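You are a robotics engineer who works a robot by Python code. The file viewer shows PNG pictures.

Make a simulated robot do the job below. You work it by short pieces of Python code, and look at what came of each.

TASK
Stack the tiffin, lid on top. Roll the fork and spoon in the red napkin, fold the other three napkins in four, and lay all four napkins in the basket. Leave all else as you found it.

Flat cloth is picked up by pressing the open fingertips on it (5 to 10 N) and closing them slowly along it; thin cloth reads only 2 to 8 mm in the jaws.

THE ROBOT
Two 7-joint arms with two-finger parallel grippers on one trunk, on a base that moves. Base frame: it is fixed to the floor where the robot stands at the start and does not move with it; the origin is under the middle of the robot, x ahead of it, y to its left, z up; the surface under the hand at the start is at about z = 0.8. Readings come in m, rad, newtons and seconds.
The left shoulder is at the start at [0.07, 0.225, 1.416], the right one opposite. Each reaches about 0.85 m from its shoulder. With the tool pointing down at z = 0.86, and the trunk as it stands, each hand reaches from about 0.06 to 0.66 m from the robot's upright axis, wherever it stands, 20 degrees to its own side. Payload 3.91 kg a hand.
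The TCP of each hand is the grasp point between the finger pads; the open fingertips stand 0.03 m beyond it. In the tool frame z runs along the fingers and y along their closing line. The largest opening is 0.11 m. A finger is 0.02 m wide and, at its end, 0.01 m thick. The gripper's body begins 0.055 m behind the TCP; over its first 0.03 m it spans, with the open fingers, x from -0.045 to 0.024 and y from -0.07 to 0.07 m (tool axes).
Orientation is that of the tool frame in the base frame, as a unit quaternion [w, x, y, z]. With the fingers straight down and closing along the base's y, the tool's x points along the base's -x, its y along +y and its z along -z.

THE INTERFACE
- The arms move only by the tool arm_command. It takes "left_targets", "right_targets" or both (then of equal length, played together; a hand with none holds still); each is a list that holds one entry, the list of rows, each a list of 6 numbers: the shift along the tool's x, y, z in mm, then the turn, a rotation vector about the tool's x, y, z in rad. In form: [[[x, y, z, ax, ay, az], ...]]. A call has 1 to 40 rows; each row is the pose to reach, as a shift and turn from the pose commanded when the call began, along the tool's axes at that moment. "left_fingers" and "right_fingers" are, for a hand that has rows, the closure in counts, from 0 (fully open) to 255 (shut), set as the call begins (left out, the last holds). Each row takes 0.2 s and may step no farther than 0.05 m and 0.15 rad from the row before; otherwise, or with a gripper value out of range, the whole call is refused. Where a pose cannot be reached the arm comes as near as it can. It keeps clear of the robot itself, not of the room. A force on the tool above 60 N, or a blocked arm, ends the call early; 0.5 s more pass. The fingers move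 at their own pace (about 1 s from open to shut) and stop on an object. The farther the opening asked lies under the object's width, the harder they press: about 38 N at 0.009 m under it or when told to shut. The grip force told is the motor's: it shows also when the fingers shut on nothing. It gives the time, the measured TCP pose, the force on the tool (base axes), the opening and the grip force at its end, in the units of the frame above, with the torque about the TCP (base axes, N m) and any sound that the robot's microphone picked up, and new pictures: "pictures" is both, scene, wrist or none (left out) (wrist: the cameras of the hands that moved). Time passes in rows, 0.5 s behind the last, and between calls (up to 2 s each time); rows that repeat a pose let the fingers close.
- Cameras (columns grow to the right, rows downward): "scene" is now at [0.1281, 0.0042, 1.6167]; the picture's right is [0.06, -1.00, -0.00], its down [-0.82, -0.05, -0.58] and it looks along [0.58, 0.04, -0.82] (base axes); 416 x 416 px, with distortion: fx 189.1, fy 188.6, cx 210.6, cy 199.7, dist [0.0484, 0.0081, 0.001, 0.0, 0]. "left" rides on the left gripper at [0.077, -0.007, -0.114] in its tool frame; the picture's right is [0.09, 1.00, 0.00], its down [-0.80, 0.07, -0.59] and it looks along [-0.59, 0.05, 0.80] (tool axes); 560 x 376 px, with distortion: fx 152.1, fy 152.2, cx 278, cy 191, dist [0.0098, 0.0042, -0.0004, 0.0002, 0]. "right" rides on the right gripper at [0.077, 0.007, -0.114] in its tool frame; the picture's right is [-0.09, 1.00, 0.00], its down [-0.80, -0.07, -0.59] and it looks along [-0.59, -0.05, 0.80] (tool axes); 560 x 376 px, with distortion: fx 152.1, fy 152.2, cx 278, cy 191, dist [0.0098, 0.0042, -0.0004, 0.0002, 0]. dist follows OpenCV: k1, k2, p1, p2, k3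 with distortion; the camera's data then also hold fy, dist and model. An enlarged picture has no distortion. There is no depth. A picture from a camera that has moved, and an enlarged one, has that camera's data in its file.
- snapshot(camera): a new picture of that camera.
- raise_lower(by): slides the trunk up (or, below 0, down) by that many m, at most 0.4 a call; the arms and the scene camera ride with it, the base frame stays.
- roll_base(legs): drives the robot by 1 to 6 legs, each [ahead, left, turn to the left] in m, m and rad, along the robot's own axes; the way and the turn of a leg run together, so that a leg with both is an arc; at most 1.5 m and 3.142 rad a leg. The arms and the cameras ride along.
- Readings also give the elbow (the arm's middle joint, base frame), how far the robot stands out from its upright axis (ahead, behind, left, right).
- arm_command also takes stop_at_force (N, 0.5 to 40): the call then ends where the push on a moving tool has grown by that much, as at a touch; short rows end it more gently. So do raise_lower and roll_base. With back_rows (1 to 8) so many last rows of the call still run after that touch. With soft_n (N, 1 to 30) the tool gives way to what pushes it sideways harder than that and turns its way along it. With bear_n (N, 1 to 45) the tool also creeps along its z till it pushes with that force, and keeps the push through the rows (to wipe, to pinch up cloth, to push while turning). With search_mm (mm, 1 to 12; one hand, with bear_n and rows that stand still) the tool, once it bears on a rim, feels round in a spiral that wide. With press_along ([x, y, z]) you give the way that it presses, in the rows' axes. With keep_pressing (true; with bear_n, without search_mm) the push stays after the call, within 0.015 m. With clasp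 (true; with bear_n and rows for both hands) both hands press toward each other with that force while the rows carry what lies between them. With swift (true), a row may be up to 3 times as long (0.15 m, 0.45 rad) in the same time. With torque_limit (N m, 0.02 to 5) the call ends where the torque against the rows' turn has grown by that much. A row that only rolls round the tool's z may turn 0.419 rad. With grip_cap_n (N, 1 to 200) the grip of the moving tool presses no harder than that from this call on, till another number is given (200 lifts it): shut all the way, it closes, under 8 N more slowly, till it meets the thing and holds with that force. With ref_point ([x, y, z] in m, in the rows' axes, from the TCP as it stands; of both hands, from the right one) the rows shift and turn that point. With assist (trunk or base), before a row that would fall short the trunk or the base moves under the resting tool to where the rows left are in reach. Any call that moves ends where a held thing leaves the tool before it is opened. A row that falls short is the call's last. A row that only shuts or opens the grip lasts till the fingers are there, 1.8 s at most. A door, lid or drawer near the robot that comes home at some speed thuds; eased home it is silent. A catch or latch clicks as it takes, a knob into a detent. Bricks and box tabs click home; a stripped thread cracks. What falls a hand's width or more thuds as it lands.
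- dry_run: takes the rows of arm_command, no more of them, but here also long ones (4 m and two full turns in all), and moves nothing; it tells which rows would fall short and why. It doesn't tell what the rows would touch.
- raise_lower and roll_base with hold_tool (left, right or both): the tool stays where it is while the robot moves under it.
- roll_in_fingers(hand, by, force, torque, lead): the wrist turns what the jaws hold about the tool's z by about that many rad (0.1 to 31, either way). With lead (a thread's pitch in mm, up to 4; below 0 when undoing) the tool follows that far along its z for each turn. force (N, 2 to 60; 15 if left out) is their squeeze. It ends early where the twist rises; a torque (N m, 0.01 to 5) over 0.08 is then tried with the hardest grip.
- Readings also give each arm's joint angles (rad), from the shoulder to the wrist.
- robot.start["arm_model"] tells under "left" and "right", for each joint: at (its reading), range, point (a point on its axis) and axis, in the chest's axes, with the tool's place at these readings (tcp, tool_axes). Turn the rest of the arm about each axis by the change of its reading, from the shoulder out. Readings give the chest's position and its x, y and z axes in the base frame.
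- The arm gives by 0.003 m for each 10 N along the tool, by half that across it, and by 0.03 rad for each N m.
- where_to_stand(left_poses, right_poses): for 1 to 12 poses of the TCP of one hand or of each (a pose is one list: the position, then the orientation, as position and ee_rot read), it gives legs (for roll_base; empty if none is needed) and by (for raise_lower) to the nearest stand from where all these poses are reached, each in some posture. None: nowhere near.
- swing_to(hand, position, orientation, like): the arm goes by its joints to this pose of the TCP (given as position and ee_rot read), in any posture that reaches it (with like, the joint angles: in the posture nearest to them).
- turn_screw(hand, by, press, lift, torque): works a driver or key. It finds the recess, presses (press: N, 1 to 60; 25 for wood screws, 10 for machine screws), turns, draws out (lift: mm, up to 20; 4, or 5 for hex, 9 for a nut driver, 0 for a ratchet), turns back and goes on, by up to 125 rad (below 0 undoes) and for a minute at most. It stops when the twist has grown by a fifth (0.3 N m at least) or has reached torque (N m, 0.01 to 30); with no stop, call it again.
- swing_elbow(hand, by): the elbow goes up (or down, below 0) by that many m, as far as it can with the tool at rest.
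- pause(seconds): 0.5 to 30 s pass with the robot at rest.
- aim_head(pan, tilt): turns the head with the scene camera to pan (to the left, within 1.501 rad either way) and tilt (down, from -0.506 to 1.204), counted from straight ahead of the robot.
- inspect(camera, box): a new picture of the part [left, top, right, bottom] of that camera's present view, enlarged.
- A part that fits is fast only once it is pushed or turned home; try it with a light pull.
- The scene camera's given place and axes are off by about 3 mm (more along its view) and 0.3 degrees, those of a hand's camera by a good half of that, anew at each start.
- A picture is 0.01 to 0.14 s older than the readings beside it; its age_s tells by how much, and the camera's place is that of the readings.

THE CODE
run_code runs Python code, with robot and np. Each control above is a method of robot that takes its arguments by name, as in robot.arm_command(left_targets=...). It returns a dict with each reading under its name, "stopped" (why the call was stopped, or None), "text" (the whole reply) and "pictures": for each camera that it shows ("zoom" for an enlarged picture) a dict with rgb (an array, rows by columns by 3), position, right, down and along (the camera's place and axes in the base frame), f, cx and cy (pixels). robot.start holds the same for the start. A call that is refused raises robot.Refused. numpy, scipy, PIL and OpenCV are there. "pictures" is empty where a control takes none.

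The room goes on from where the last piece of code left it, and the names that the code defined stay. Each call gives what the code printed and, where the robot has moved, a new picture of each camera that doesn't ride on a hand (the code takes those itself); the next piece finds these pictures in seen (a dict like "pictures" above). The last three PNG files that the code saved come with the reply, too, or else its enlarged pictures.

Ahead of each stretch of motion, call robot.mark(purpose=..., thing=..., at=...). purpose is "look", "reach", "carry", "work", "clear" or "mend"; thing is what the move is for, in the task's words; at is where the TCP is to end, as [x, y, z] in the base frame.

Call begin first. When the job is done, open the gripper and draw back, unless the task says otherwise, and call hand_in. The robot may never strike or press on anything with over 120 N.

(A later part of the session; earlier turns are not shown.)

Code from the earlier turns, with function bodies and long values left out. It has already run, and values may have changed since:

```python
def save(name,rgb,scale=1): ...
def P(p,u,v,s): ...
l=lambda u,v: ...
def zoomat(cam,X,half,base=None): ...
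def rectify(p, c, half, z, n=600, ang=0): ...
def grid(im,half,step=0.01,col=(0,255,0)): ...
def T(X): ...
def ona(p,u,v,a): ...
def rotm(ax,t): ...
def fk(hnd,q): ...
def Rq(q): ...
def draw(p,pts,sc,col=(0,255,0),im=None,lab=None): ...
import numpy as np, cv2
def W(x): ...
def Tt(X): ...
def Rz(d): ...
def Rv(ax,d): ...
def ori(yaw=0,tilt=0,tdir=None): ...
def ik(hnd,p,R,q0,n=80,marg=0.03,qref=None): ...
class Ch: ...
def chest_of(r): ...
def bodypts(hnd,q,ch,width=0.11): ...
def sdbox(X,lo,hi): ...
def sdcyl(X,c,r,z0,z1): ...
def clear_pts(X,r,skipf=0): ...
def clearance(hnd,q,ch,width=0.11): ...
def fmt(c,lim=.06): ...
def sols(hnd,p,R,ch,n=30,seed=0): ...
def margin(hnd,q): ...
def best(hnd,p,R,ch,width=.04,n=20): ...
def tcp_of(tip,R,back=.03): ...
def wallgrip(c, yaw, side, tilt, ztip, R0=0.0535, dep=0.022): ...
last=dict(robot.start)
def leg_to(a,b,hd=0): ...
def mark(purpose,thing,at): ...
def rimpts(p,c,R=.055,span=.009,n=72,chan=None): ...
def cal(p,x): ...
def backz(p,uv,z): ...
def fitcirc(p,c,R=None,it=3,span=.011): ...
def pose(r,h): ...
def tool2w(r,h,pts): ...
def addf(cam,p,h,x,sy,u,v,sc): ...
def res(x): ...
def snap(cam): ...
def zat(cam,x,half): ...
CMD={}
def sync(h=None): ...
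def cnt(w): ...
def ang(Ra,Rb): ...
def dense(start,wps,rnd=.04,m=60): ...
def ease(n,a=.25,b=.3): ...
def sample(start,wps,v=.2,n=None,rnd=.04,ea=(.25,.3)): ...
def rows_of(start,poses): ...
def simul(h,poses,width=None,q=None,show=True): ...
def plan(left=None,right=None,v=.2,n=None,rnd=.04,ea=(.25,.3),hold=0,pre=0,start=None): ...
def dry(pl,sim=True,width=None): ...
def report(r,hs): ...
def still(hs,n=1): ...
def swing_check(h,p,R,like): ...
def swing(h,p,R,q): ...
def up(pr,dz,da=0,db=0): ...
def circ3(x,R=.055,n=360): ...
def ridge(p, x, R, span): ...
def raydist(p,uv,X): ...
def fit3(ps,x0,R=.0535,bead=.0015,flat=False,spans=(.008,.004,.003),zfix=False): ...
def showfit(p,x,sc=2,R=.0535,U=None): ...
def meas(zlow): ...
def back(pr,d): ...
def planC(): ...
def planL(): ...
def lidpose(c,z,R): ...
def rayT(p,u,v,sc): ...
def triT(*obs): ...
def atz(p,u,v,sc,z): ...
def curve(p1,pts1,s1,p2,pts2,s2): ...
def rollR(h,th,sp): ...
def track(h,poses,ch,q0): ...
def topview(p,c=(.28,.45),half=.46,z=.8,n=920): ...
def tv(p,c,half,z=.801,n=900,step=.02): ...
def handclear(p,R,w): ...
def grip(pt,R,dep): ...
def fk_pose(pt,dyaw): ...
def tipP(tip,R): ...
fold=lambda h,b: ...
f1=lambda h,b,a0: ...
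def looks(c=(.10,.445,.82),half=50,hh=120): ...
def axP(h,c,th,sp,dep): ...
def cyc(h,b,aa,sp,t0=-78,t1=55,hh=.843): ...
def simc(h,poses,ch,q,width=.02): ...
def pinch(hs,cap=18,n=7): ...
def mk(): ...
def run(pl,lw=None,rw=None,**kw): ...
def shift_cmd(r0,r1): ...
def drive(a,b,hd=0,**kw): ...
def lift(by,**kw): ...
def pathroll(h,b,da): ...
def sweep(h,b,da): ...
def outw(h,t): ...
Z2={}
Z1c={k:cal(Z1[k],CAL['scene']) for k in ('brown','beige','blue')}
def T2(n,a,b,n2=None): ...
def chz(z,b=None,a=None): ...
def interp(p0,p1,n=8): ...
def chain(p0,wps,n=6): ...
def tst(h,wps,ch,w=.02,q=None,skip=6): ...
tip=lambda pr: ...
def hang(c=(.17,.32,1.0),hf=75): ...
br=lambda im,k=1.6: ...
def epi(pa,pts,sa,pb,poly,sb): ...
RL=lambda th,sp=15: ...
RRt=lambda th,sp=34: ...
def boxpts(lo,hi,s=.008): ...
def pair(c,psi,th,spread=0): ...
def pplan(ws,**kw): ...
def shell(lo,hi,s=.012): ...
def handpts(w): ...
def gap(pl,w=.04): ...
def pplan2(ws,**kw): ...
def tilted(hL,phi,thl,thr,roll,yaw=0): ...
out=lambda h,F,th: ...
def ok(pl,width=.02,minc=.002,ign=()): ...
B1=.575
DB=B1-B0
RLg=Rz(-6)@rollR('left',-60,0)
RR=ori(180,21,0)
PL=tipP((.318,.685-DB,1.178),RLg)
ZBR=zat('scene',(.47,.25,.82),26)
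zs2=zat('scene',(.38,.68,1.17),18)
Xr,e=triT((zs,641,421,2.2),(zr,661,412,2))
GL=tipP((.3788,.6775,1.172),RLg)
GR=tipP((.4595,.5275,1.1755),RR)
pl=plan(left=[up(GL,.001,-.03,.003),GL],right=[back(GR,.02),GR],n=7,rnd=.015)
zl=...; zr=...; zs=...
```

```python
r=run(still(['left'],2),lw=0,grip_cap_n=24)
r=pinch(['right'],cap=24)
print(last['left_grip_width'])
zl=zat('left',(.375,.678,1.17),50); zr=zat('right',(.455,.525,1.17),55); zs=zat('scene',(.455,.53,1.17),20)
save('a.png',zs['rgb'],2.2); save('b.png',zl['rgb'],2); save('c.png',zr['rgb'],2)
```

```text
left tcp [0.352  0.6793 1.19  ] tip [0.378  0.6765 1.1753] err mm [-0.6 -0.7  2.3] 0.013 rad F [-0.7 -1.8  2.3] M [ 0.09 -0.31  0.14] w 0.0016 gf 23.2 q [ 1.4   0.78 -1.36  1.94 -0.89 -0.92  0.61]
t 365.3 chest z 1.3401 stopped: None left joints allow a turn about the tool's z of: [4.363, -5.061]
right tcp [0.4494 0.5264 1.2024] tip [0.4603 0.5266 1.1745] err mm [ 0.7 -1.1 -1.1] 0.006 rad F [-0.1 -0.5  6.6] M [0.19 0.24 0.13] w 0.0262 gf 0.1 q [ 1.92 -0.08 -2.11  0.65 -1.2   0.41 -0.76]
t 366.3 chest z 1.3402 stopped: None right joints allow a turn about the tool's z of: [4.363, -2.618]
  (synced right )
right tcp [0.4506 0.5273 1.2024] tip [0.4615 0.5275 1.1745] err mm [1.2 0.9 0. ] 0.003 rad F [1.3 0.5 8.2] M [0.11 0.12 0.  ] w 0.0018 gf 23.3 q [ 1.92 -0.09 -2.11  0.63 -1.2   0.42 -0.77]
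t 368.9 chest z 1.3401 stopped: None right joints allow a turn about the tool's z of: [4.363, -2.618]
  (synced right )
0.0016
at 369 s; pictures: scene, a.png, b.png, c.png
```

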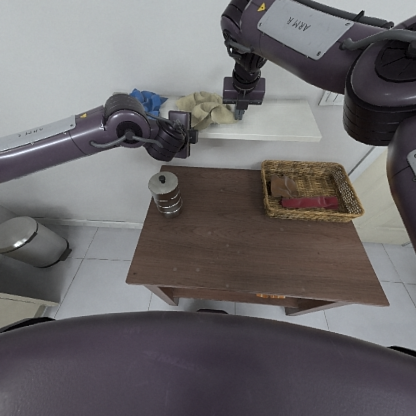

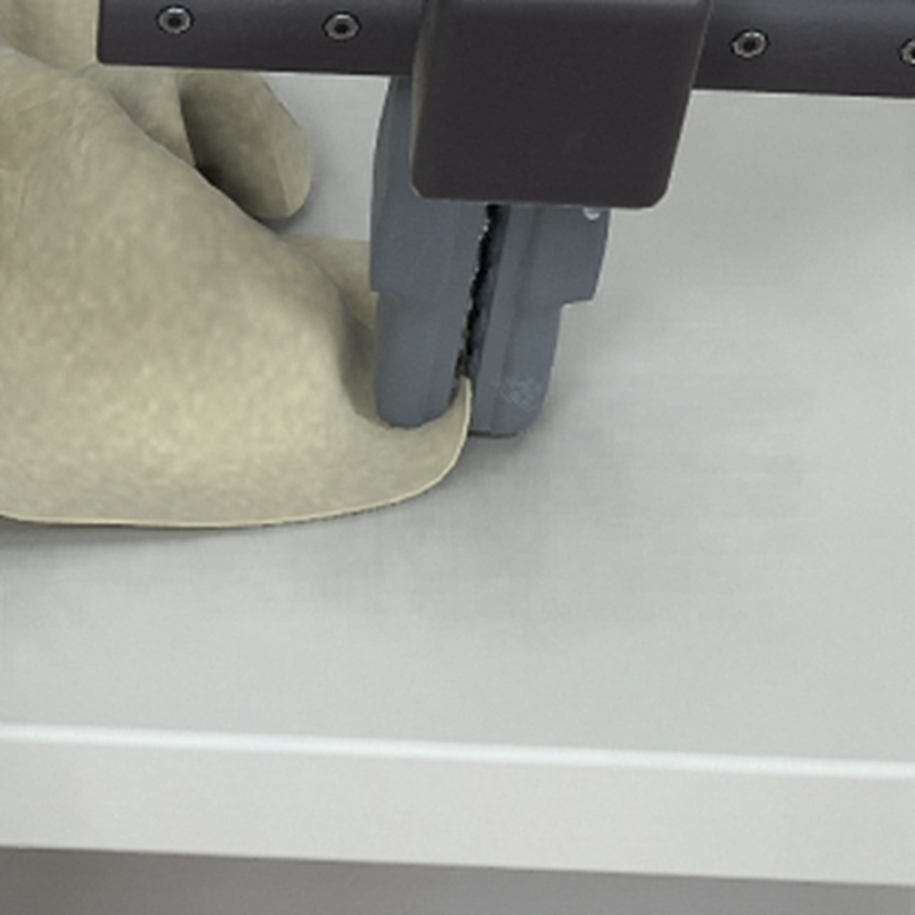

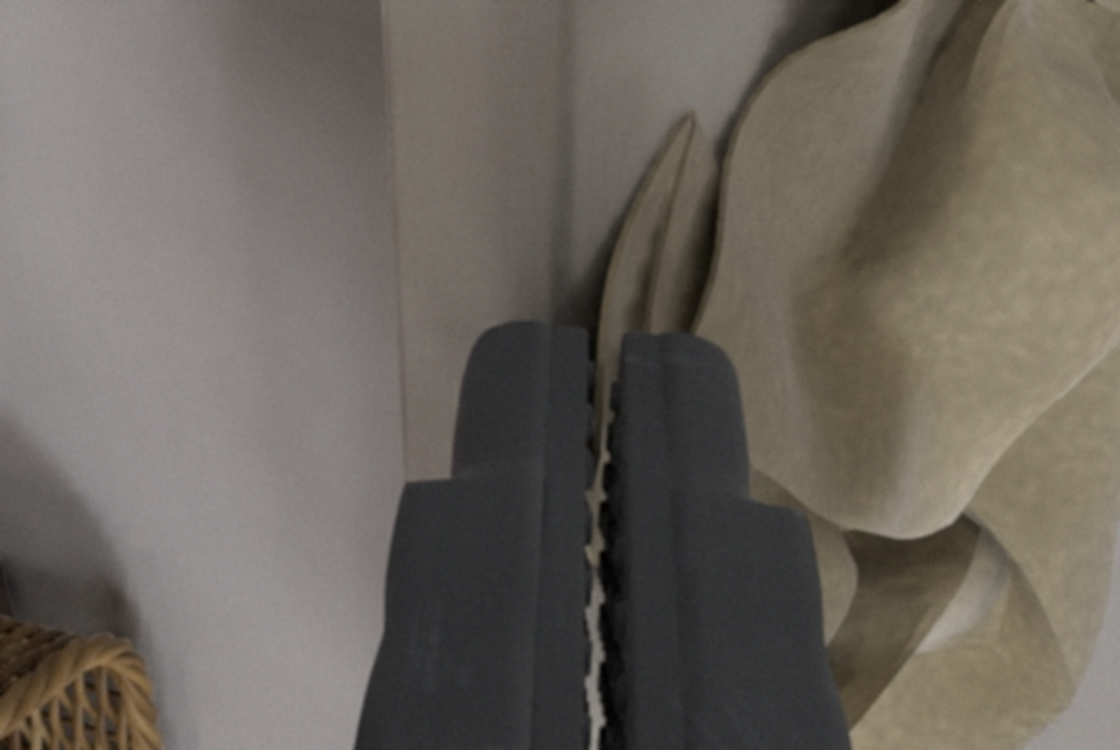

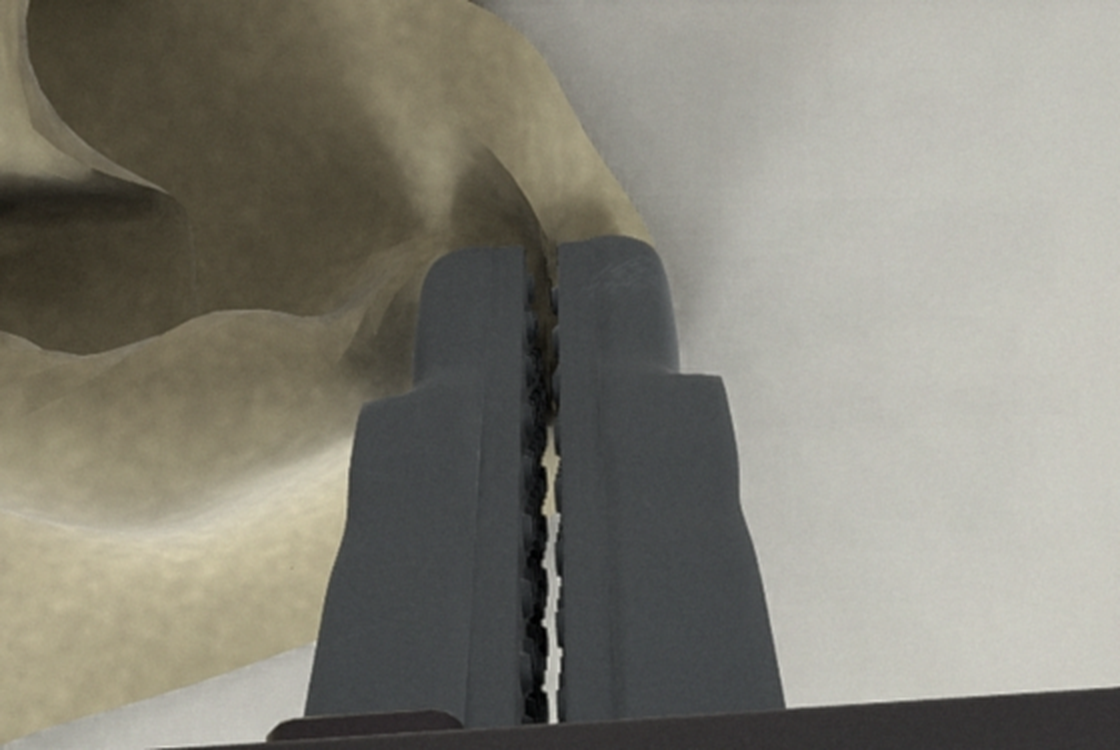

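```python
bc=.59
HL=tipP((.14,bc+.112,1.125),rollR('left',-8,25)); HR=tipP((.14,bc-.112,1.125),rollR('right',-8,22))
L=[tipP((.36,.672,1.205),rollR('left',-56,4)),tipP((.285,.665,1.24),rollR('left',-45,10)),tipP((.20,.68,1.205),rollR('left',-25,20)),HL]
Rw=[tipP((.44,.512,1.215),ori(172,24,0)),tipP((.335,.475,1.248),Rv([0,1,0],-28)@ori(135,4)),tipP((.215,.472,1.208),Rv([0,1,0],-20)@ori(102,14)),HR]
pl=plan(left=L,right=Rw,v=.16)
dist=lambda pl:[round(float(np.linalg.norm(tip(a)-tip(b))),3) for a,b in zip(pl['left'],pl['right'])]
print(dist(pl))
if ok(pl,.003,minc=0):
    mark('carry','beige napkin',HL[0])
    r=run(pl)
```

```text
[0.172, 0.175, 0.177, 0.179, 0.182, 0.186, 0.19, 0.195, 0.2, 0.205, 0.209, 0.21, 0.211, 0.212, 0.214, 0.216, 0.219, 0.22, 0.221, 0.221, 0.222, 0.223, 0.224, 0.224]
 sim left 24 rows err 0.0002 margin 0.03 {'shelf': 0.007} q [ 1.47  1.12 -1.26  2.24 -1.32  0.17  1.13]
 sim right 24 rows err 0.0001 margin 0.03 {'shelf': 0.01} q [ 1.76  1.01 -1.57  2.24 -1.22  0.17  1.27]
 dry: every row is in reach
 gap 0.101
left tcp [0.1363 0.7146 1.1514] tip [0.1401 0.702  1.1244] err mm [ 0.1 -0.1 -0.5] 0.004 rad F [ 0.6 -0.5 -1. ] M [-0.13 -0.05  0.13] w 0.0016 gf 23.4 q [ 1.72  1.15 -1.54  2.27 -1.2   0.21  1.16]
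right tcp [0.1364 0.4659 1.1492] tip [0.1401 0.4771 1.1216] err mm [ 0.3 -0.9 -3.3] 0.007 rad F [ 0.9 -2.7 -1.3] M [0.55 0.09 0.08] w 0.0018 gf 23.3 q [ 1.98  1.   -1.83  2.27 -1.08  0.21  1.31]
t 374.8 chest z 1.3404 stopped: None left joints allow a turn about the tool's z of: [4.189, -1.745] right joints allow a turn about the tool's z of: [1.745, -4.363]
at 375 s; pictures: scene
```

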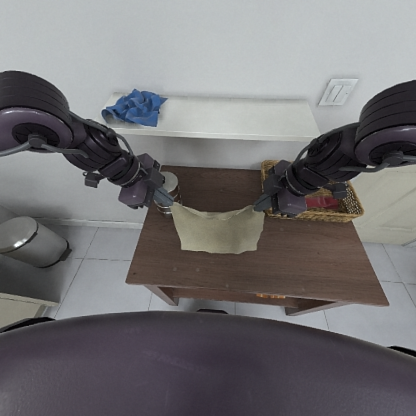

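```python
zs=zat('scene',(.14,bc,1.02),62); z5=zat('left',(.14,bc+.1,.93),120); z6=zat('right',(.14,bc-.1,.93),120)
save('a.png',zs['rgb'],2.4); save('b.png',z5['rgb'],2); save('c.png',z6['rgb'],2)
```

```text
at 377 s; pictures: a.png, b.png, c.png
```

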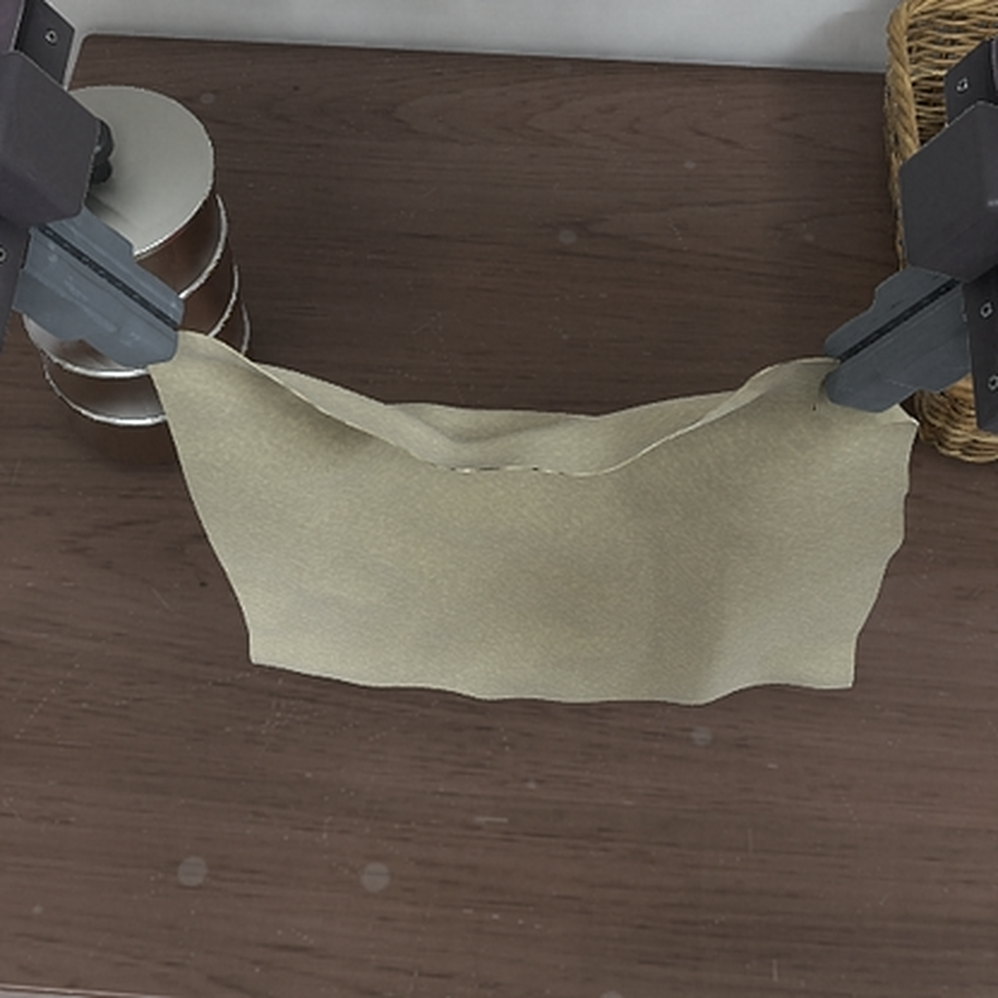

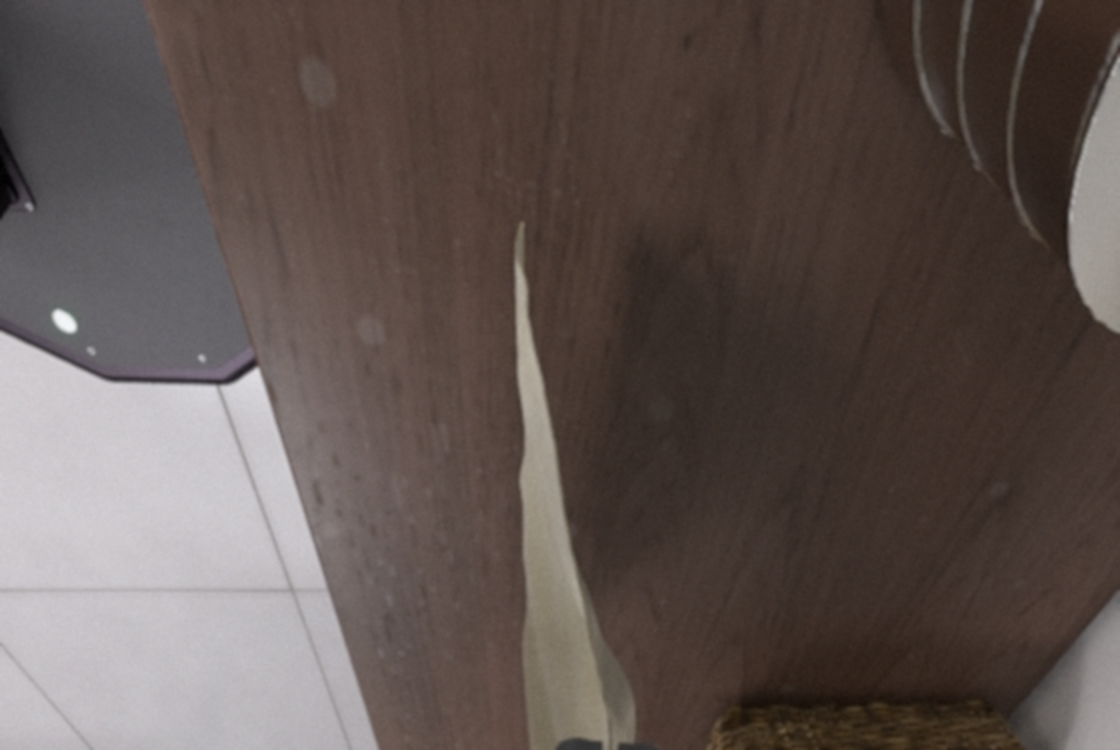

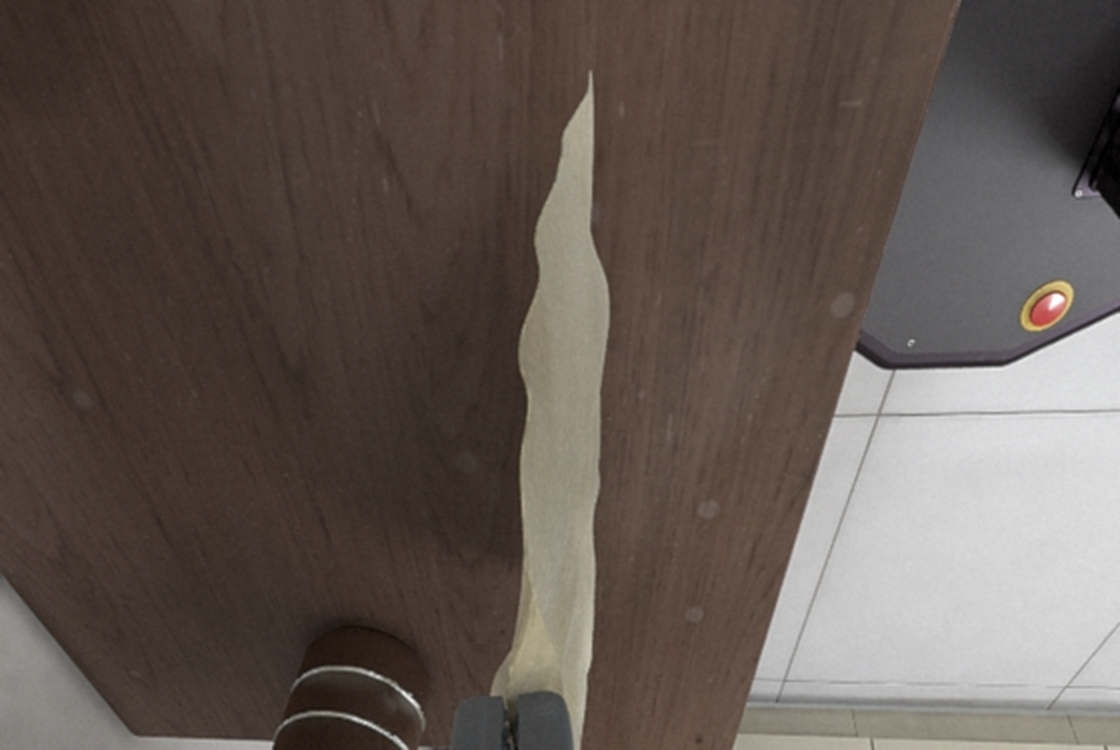

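```python
print('BL',triT((zs,253,663,2.4),(z5,522,222,2)),'BR',triT((zs,853,686,2.4),(z6,590,70,2)))
tr_=[(180,330),(215,338),(260,368),(330,415),(400,450),(450,470),(530,468),(590,476),(640,455),(700,420),(750,380),(790,363),(835,358)]
for a0 in (.125,.14):
    P_=[]
    for u_,v_ in tr_:
        o,d=rayT(zs,u_,v_,2.4); P_.append(o+d*(a0-o[0])/d[0])
    P_=np.array(P_); print(a0,np.linalg.norm(np.diff(P_,axis=0),axis=1).sum(),np.linalg.norm(P_[0]-P_[-1]),P_[:,2].min())
z7=zat('scene',tip(pose(last,'right'))+[0,0,-.02],16); save('a.png',z7['rgb'],2.2)
mark('carry','beige napkin',CMD['left'][0]+[0,.172-.575,0])
r=drive(-.263,.172)
```

```text
BL (array([0.1344, 0.7035, 0.8569]), [0.0028, 0.0028]) BR (array([0.1353, 0.4255, 0.8731]), [0.0027, 0.0027])
0.125 0.2715474351730995 0.19824318951754974 1.0721458963743211
0.14 0.2872617980342014 0.20971545922554816 1.0453516749827987
left tcp [0.1387 0.3091 1.1512] tip [0.1425 0.2966 1.1242] err mm [ 0.1 -0.1 -0.5] 0.004 rad F [0.8 0.4 0.6] M [-0.14  0.12 -0.1 ] w 0.0016 gf 23.4 q [ 1.72  1.15 -1.54  2.26 -1.2   0.21  1.16]
right tcp [0.1402 0.0602 1.1489] tip [0.1438 0.0715 1.1213] err mm [ 0.1 -0.3 -1.3] 0.004 rad F [ 0.1 -1.1  0.2] M [0.25 0.17 0.08] w 0.0018 gf 23.0 q [ 1.98  1.   -1.83  2.26 -1.08  0.21  1.3 ]
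t 380.3 chest z 1.3404 stopped: None
base [-0.2604  0.1671  0.    ] 0.281167321995747
at 381 s; pictures: scene, a.png
```

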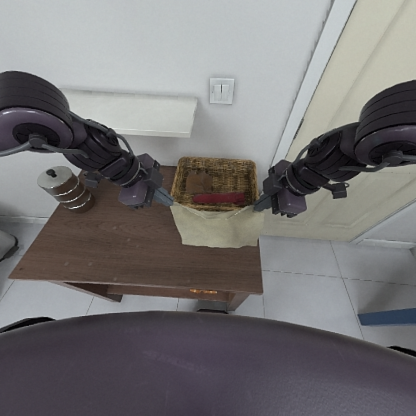

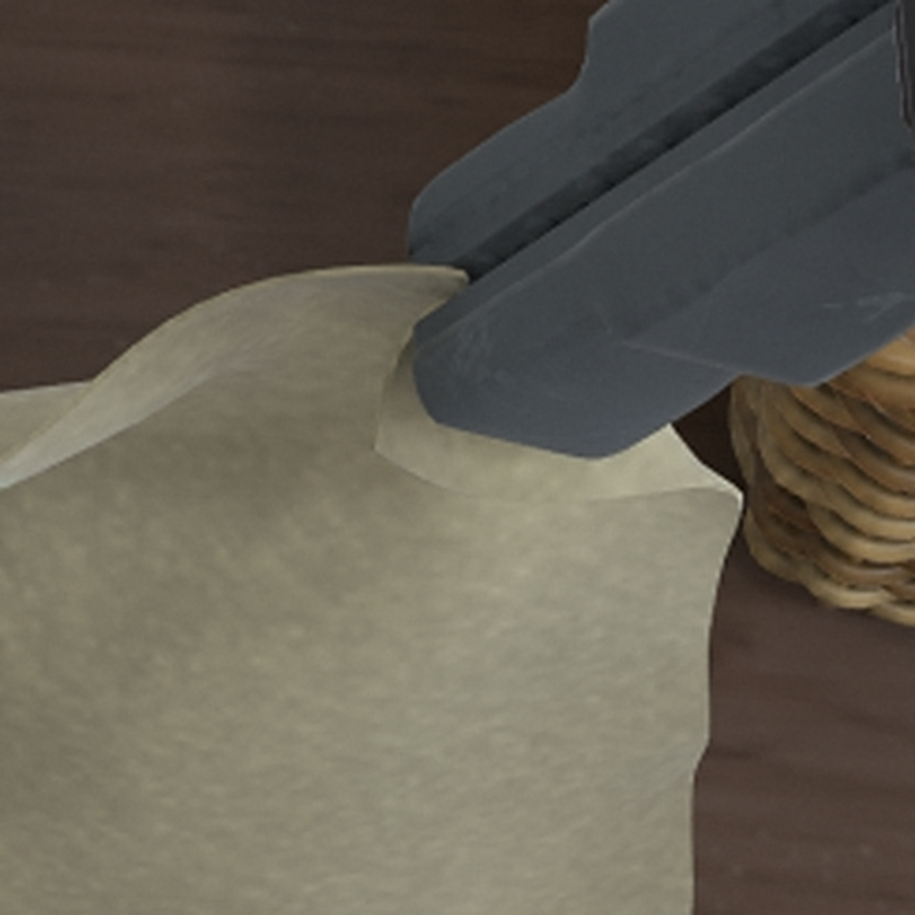

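```python
bl,brr=.312,.070
wp=[(.10,1.097,2),(.075,1.081,6),(.105,1.056,3),(.175,1.005,-4),(.245,.95,-8)]
L=[tipP((a,bl,z),rollR('left',th,25)) for a,z,th in wp]; Rw=[tipP((a,brr,z-.017),rollR('right',th,22)) for a,z,th in wp]
pl=plan(left=L,right=Rw,v=.09,rnd=.02)
if ok(pl,.003):
    mark('work','beige napkin',L[-1][0])
    r=run(pl)
zs=zat('scene',(.17,.18,.84),52); z6=zat('right',(.16,.08,.84),110)
save('a.png',zs['rgb'],2.4); save('b.png',tv(zs,(.17,.18),.18,z=.802))
```

```text
sim left 22 rows err 0.0002 margin 0.23 {'basket': 0.058} q [ 1.4   0.89 -1.76  1.69 -0.87  0.09  0.73]
 sim right 22 rows err 0.0002 margin 0.23 {'basket': 0.043} q [ 1.58  0.72 -2.04  1.69 -0.71  0.06  0.94]
 dry: every row is in reach
 gap 0.21
left tcp [0.2412 0.3264 0.9757] tip [0.245  0.3138 0.9488] err mm [ 0.   1.7 -1.2] 0.002 rad F [-0.  -1.   0.4] M [-0.16 -0.    0.09] w 0.0016 gf 23.4 q [ 1.39  0.91 -1.74  1.71 -0.88  0.07  0.73]
right tcp [0.2408 0.0594 0.959 ] tip [0.2444 0.0707 0.9315] err mm [-0.4  0.7 -1.5] 0.009 rad F [ 0.4 -2.  -0.3] M [0.42 0.06 0.16] w 0.0018 gf 22.8 q [ 1.57  0.74 -2.02  1.71 -0.73  0.05  0.93]
t 385.6 chest z 1.3402 stopped: None left joints allow a turn about the tool's z of: [4.014, -2.443] right joints allow a turn about the tool's z of: [2.269, -4.189]
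at 386 s; pictures: scene, a.png, b.png
```

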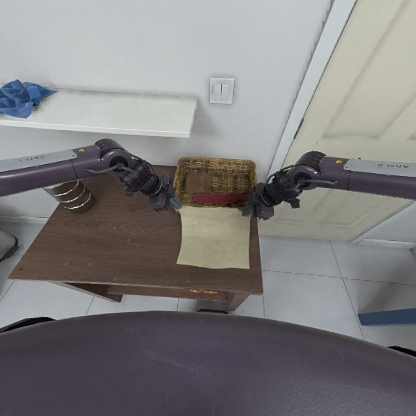

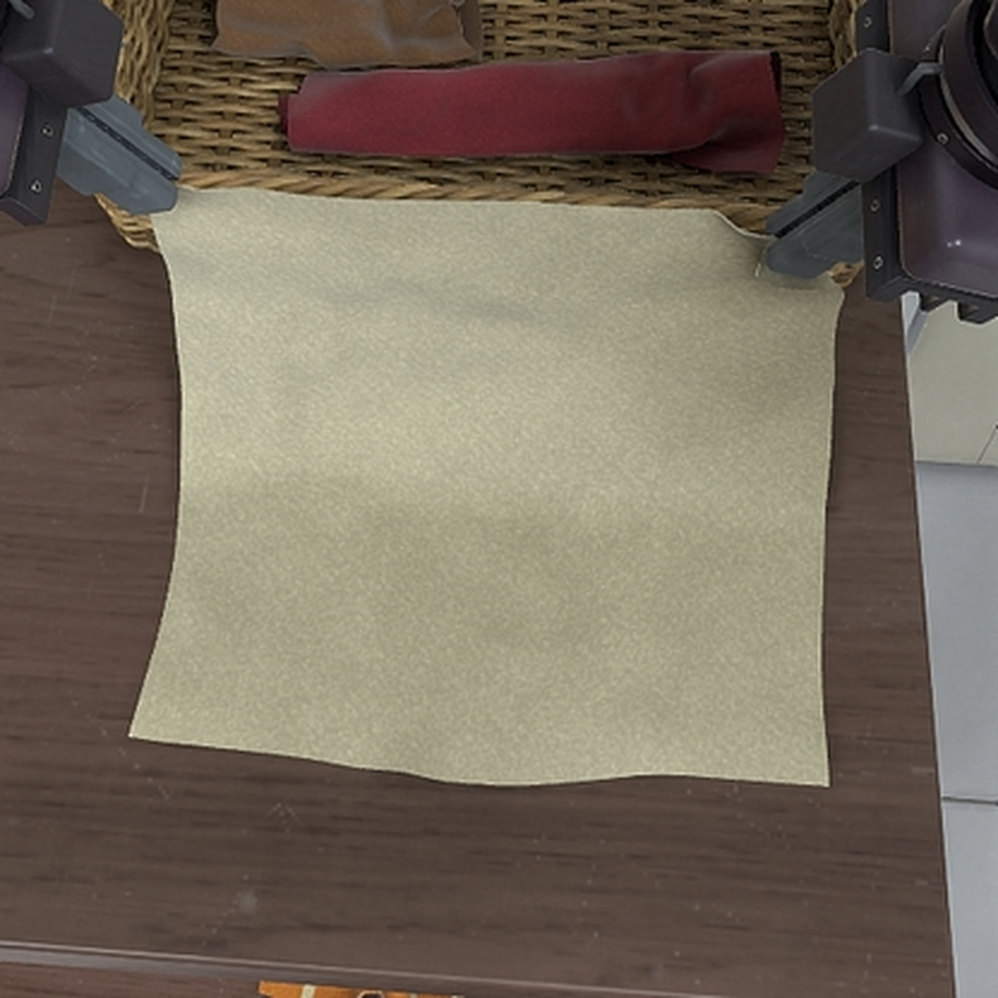

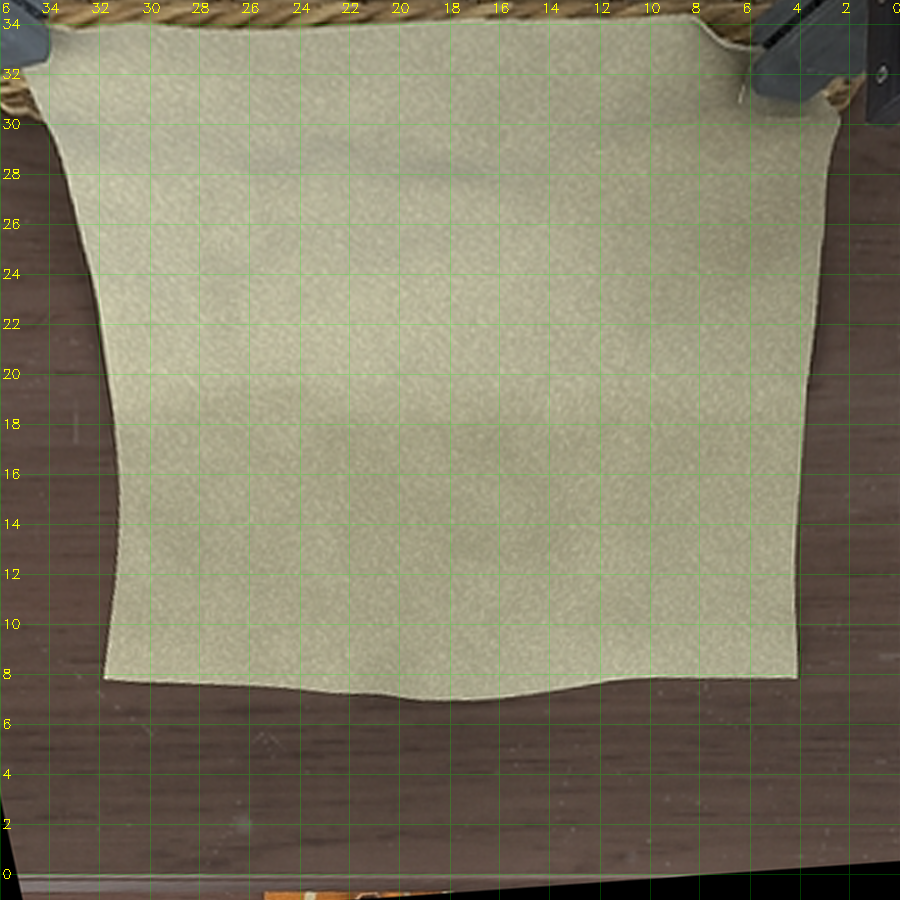

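```python
wp=[(.226,.943,-12),(.185,.914,-20),(.136,.868,-28),(.102,.833,-33),(.084,.817,-35)]
L=[tipP((a,.311,z),rollR('left',th,22)) for a,z,th in wp]
wr=[(.228,.926,-8),(.192,.899,-8),(.148,.858,-6),(.116,.828,-3),(.100,.815,0)]
Rw=[tipP((a,.068,z),rollR('right',th,18)) for a,z,th in wr]
pl=plan(left=L,right=Rw,v=.085,rnd=.02); print(dist(pl))
if ok(pl,.003):
    mark('work','beige napkin',L[-1][0])
    r=run(pl)
zs=zat('scene',(.14,.18,.81),50); z5=zat('left',(.09,.31,.805),90); z6=zat('right',(.09,.065,.805),70)
save('a.png',zs['rgb'],2.4); save('b.png',br(z5['rgb'],1.1),2); save('c.png',br(z6['rgb'],1.1),2)
```

```text
[0.243, 0.243, 0.244, 0.244, 0.244, 0.244, 0.244, 0.244, 0.243, 0.243, 0.243, 0.243, 0.243, 0.243, 0.244, 0.244, 0.244, 0.244]
 sim left 18 rows err 0.0002 margin 0.44 {'table': 0.008, 'basket': 0.058} q [ 0.83  1.07 -2.11  2.    0.38 -0.51 -0.05]
 sim right 18 rows err 0.0002 margin 0.41 {'table': 0.012, 'basket': 0.043} q [ 1.32  0.72 -2.16  1.82 -0.59 -0.18  0.96]
 dry: every row is in reach
 gap 0.215
left tcp [0.0678 0.3223 0.8397] tip [0.0839 0.3112 0.817 ] err mm [-0.3  0.1 -0.1] 0.007 rad F [-0.1 -3.3 -1.1] M [ 0.08 -0.07  0.27] w 0.0016 gf 23.1 q [ 0.82  1.07 -2.11  2.01  0.4  -0.52 -0.07]
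right tcp [0.1002 0.059  0.8431] tip [0.1003 0.0683 0.8146] err mm [ 0.2  0.3 -0.4] 0.005 rad F [ 2.3 -1.3  0.5] M [0.51 0.31 0.16] w 0.0018 gf 23.5 q [ 1.33  0.73 -2.16  1.83 -0.59 -0.19  0.96]
t 389.8 chest z 1.3403 stopped: None left joints allow a turn about the tool's z of: [3.142, -3.142] right joints allow a turn about the tool's z of: [2.269, -4.189]
at 390 s; pictures: scene, a.png, b.png, c.png
```

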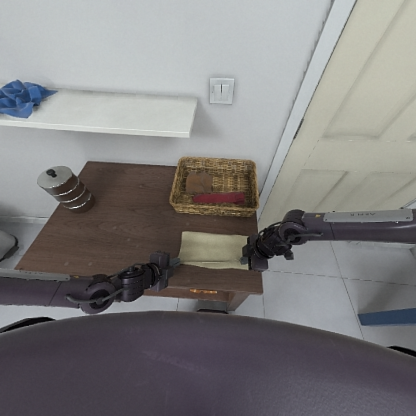

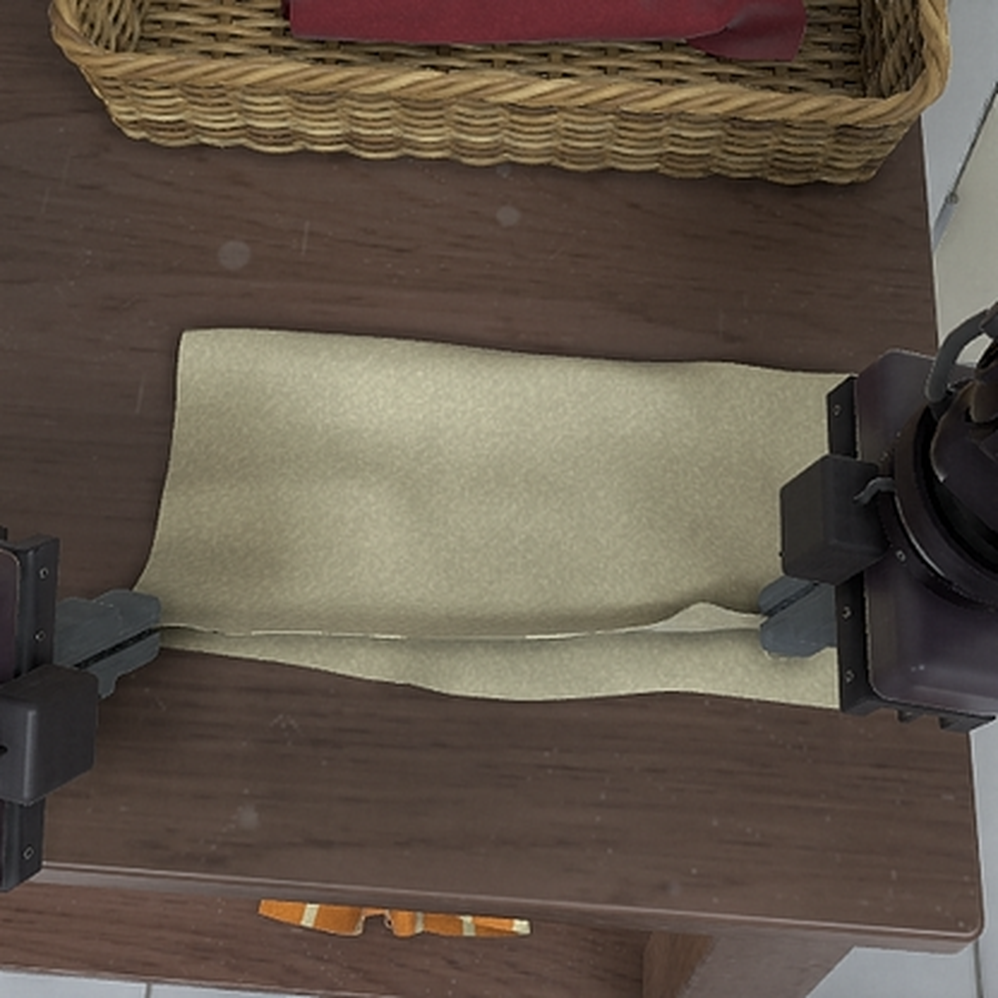

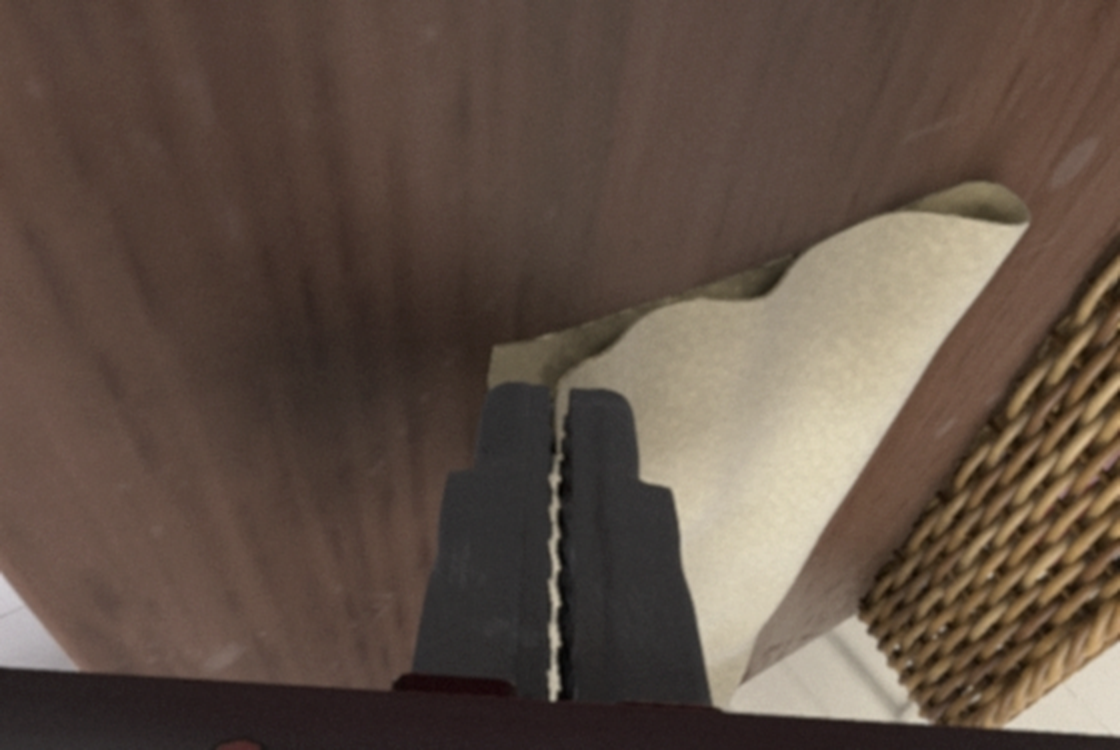

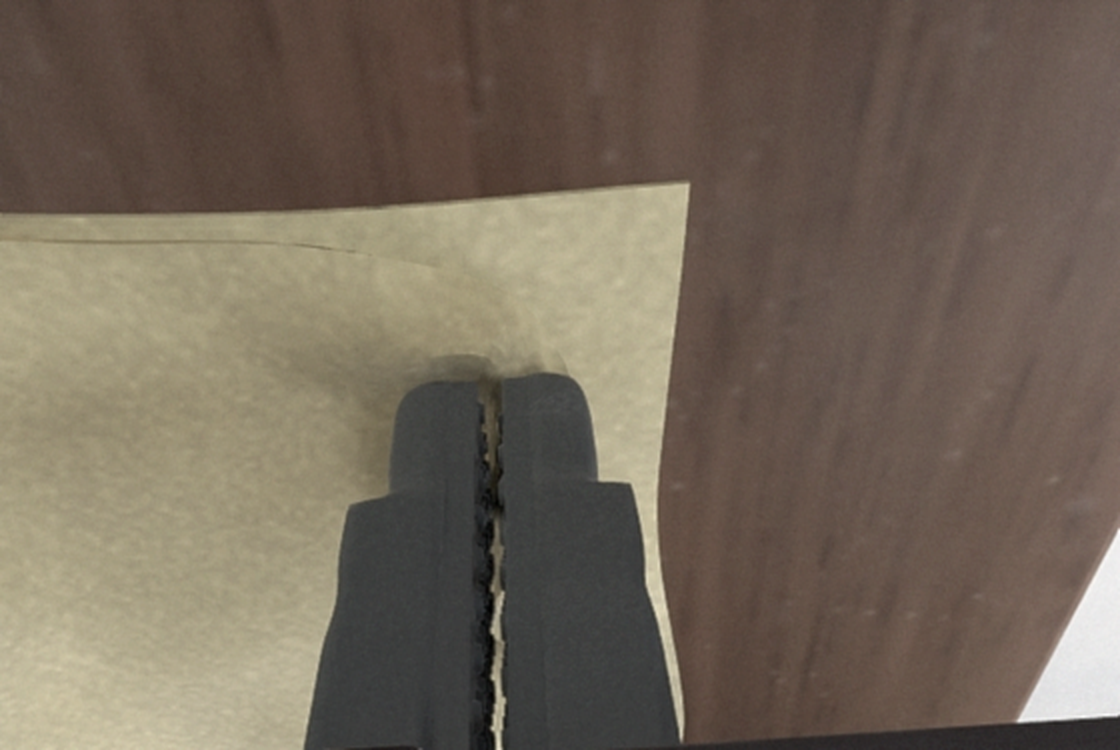

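```python
mark('clear','beige napkin',CMD['left'][0])
r=run(still(['left','right'],2),lw=.016,rw=.04)
zs=zat('scene',(.10,.10,.81),25); z5=zat('left',(.09,.31,.805),90); z6=zat('right',(.09,.065,.805),60)
save('a.png',zs['rgb'],2.2); save('b.png',br(z5['rgb'],1.1),2); save('c.png',br(z6['rgb'],1.1),2)
```

```text
left tcp [0.0677 0.3227 0.8401] tip [0.0837 0.3116 0.8173] err mm [-0.4  0.5  0.3] 0.003 rad F [-0.5 -1.6 -0.7] M [-0.04 -0.11  0.14] w 0.0157 gf 0.2 q [ 0.83  1.07 -2.11  2.01  0.39 -0.52 -0.07]
right tcp [0.1001 0.0582 0.8425] tip [0.1002 0.0674 0.8139] err mm [ 0.1 -0.6 -1. ] 0.005 rad F [ 2.3 -1.9  0. ] M [0.44 0.37 0.12] w 0.0398 gf 0.2 q [ 1.33  0.73 -2.17  1.83 -0.59 -0.19  0.96]
t 391.0 chest z 1.3403 stopped: None left joints allow a turn about the tool's z of: [3.142, -3.142] right joints allow a turn about the tool's z of: [2.269, -4.189]
at 391 s; pictures: scene, a.png, b.png, c.png
```

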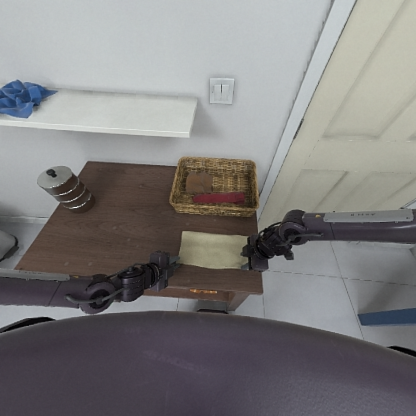

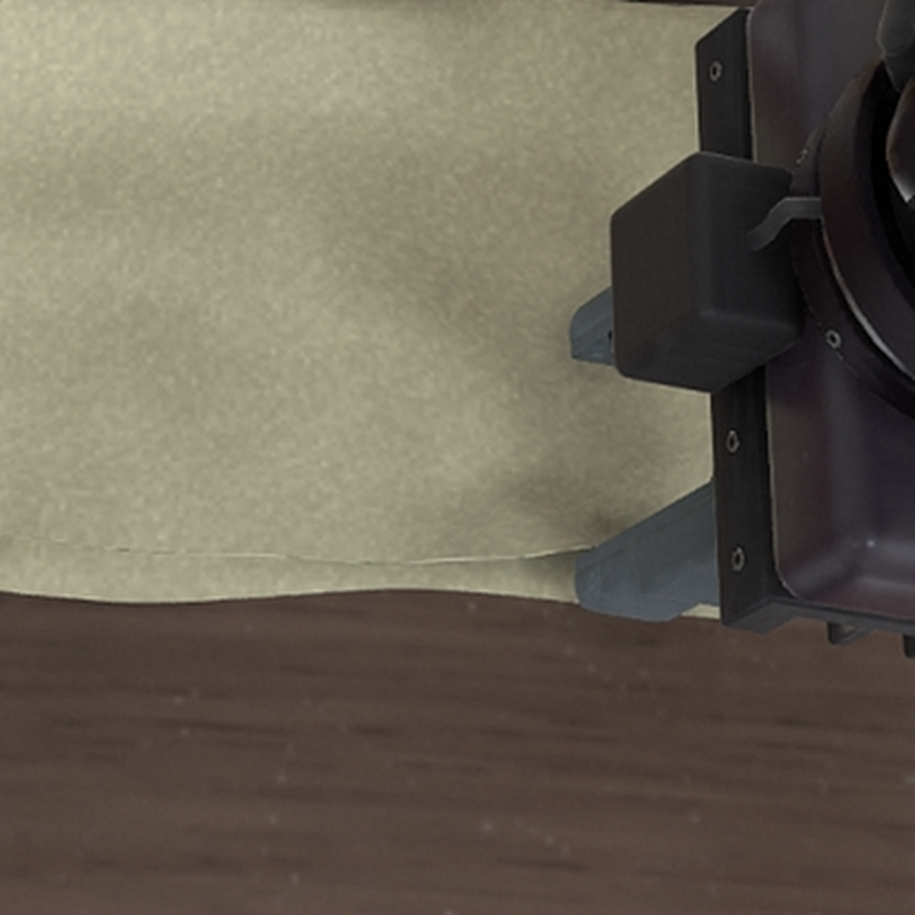

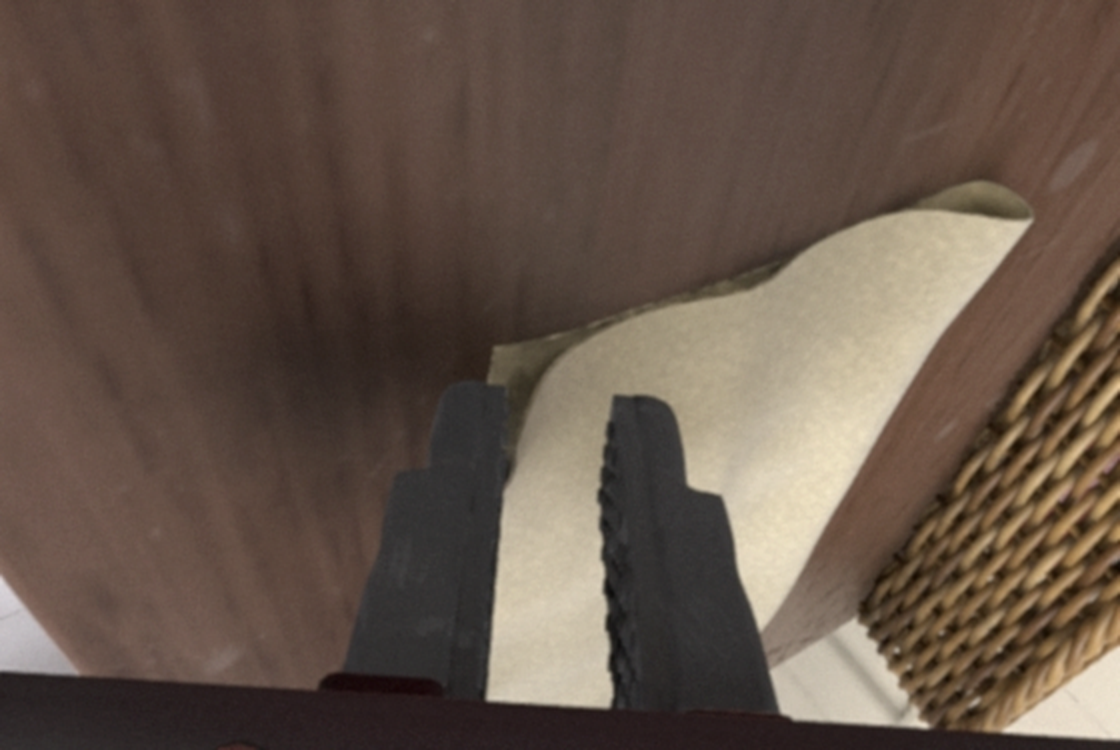

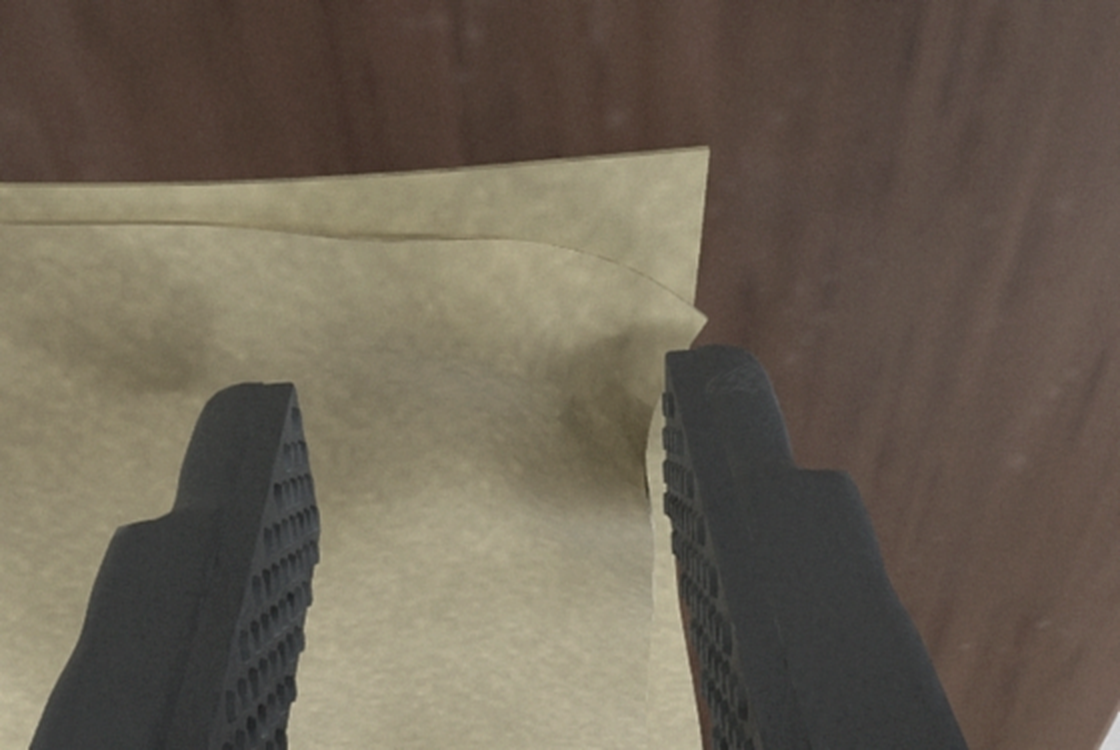

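```python
RLc=CMD['left'][1]
L=[tipP((.070,.314,.818),RLc),tipP((.060,.320,.828),RLc),tipP((.062,.322,.865),Rv([0,1,0],-26)@ori(-110,16,-90))]
Rw=[up(CMD['right'],.012,-.003),up(CMD['right'],.03,.004,-.004),tipP((.14,.055,.875),ori(115,14,110))]
pl=plan(left=L,right=Rw,n=8,rnd=.008)
if ok(pl,.04,minc=-.003):
    mark('clear','beige napkin',L[-1][0])
    r=run(pl)
zs=zat('scene',(.14,.18,.81),50)
save('a.png',tv(zs,(.14,.18),.17,z=.804))
```

```text
sim left 8 rows err 0.0002 margin 0.28 {'table': -0.001} q [ 1.02  1.19 -2.08  2.24 -0.04 -0.7  -0.13]
 sim right 8 rows err 0.0002 margin 0.39 {'table': 0.024} q [ 1.55  0.65 -2.17  1.78 -0.8   0.04  0.66]
 dry: every row is in reach
 gap 0.223
left tcp [0.049 0.33  0.891] tip [0.0617 0.3219 0.8651] err mm [-0.4 -0.2  0.1] 0.006 rad F [ 0.2 -0.1 -1.6] M [-0.18 -0.07 -0.12] w 0.0157 gf 0.2 q [ 1.02  1.2  -2.1   2.24 -0.   -0.72 -0.16]
right tcp [0.1421 0.0478 0.9037] tip [0.1398 0.0547 0.8746] err mm [-0.3 -0.3 -0.4] 0.006 rad F [ 0.5 -1.  -0.8] M [ 0.17  0.16 -0.02] w 0.0398 gf 0.1 q [ 1.55  0.66 -2.17  1.8  -0.8   0.02  0.66]
t 393.1 chest z 1.3414 stopped: None left joints allow a turn about the tool's z of: [2.967, -3.142] right joints allow a turn about the tool's z of: [2.443, -3.84]
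at 393 s; pictures: scene, a.png
```

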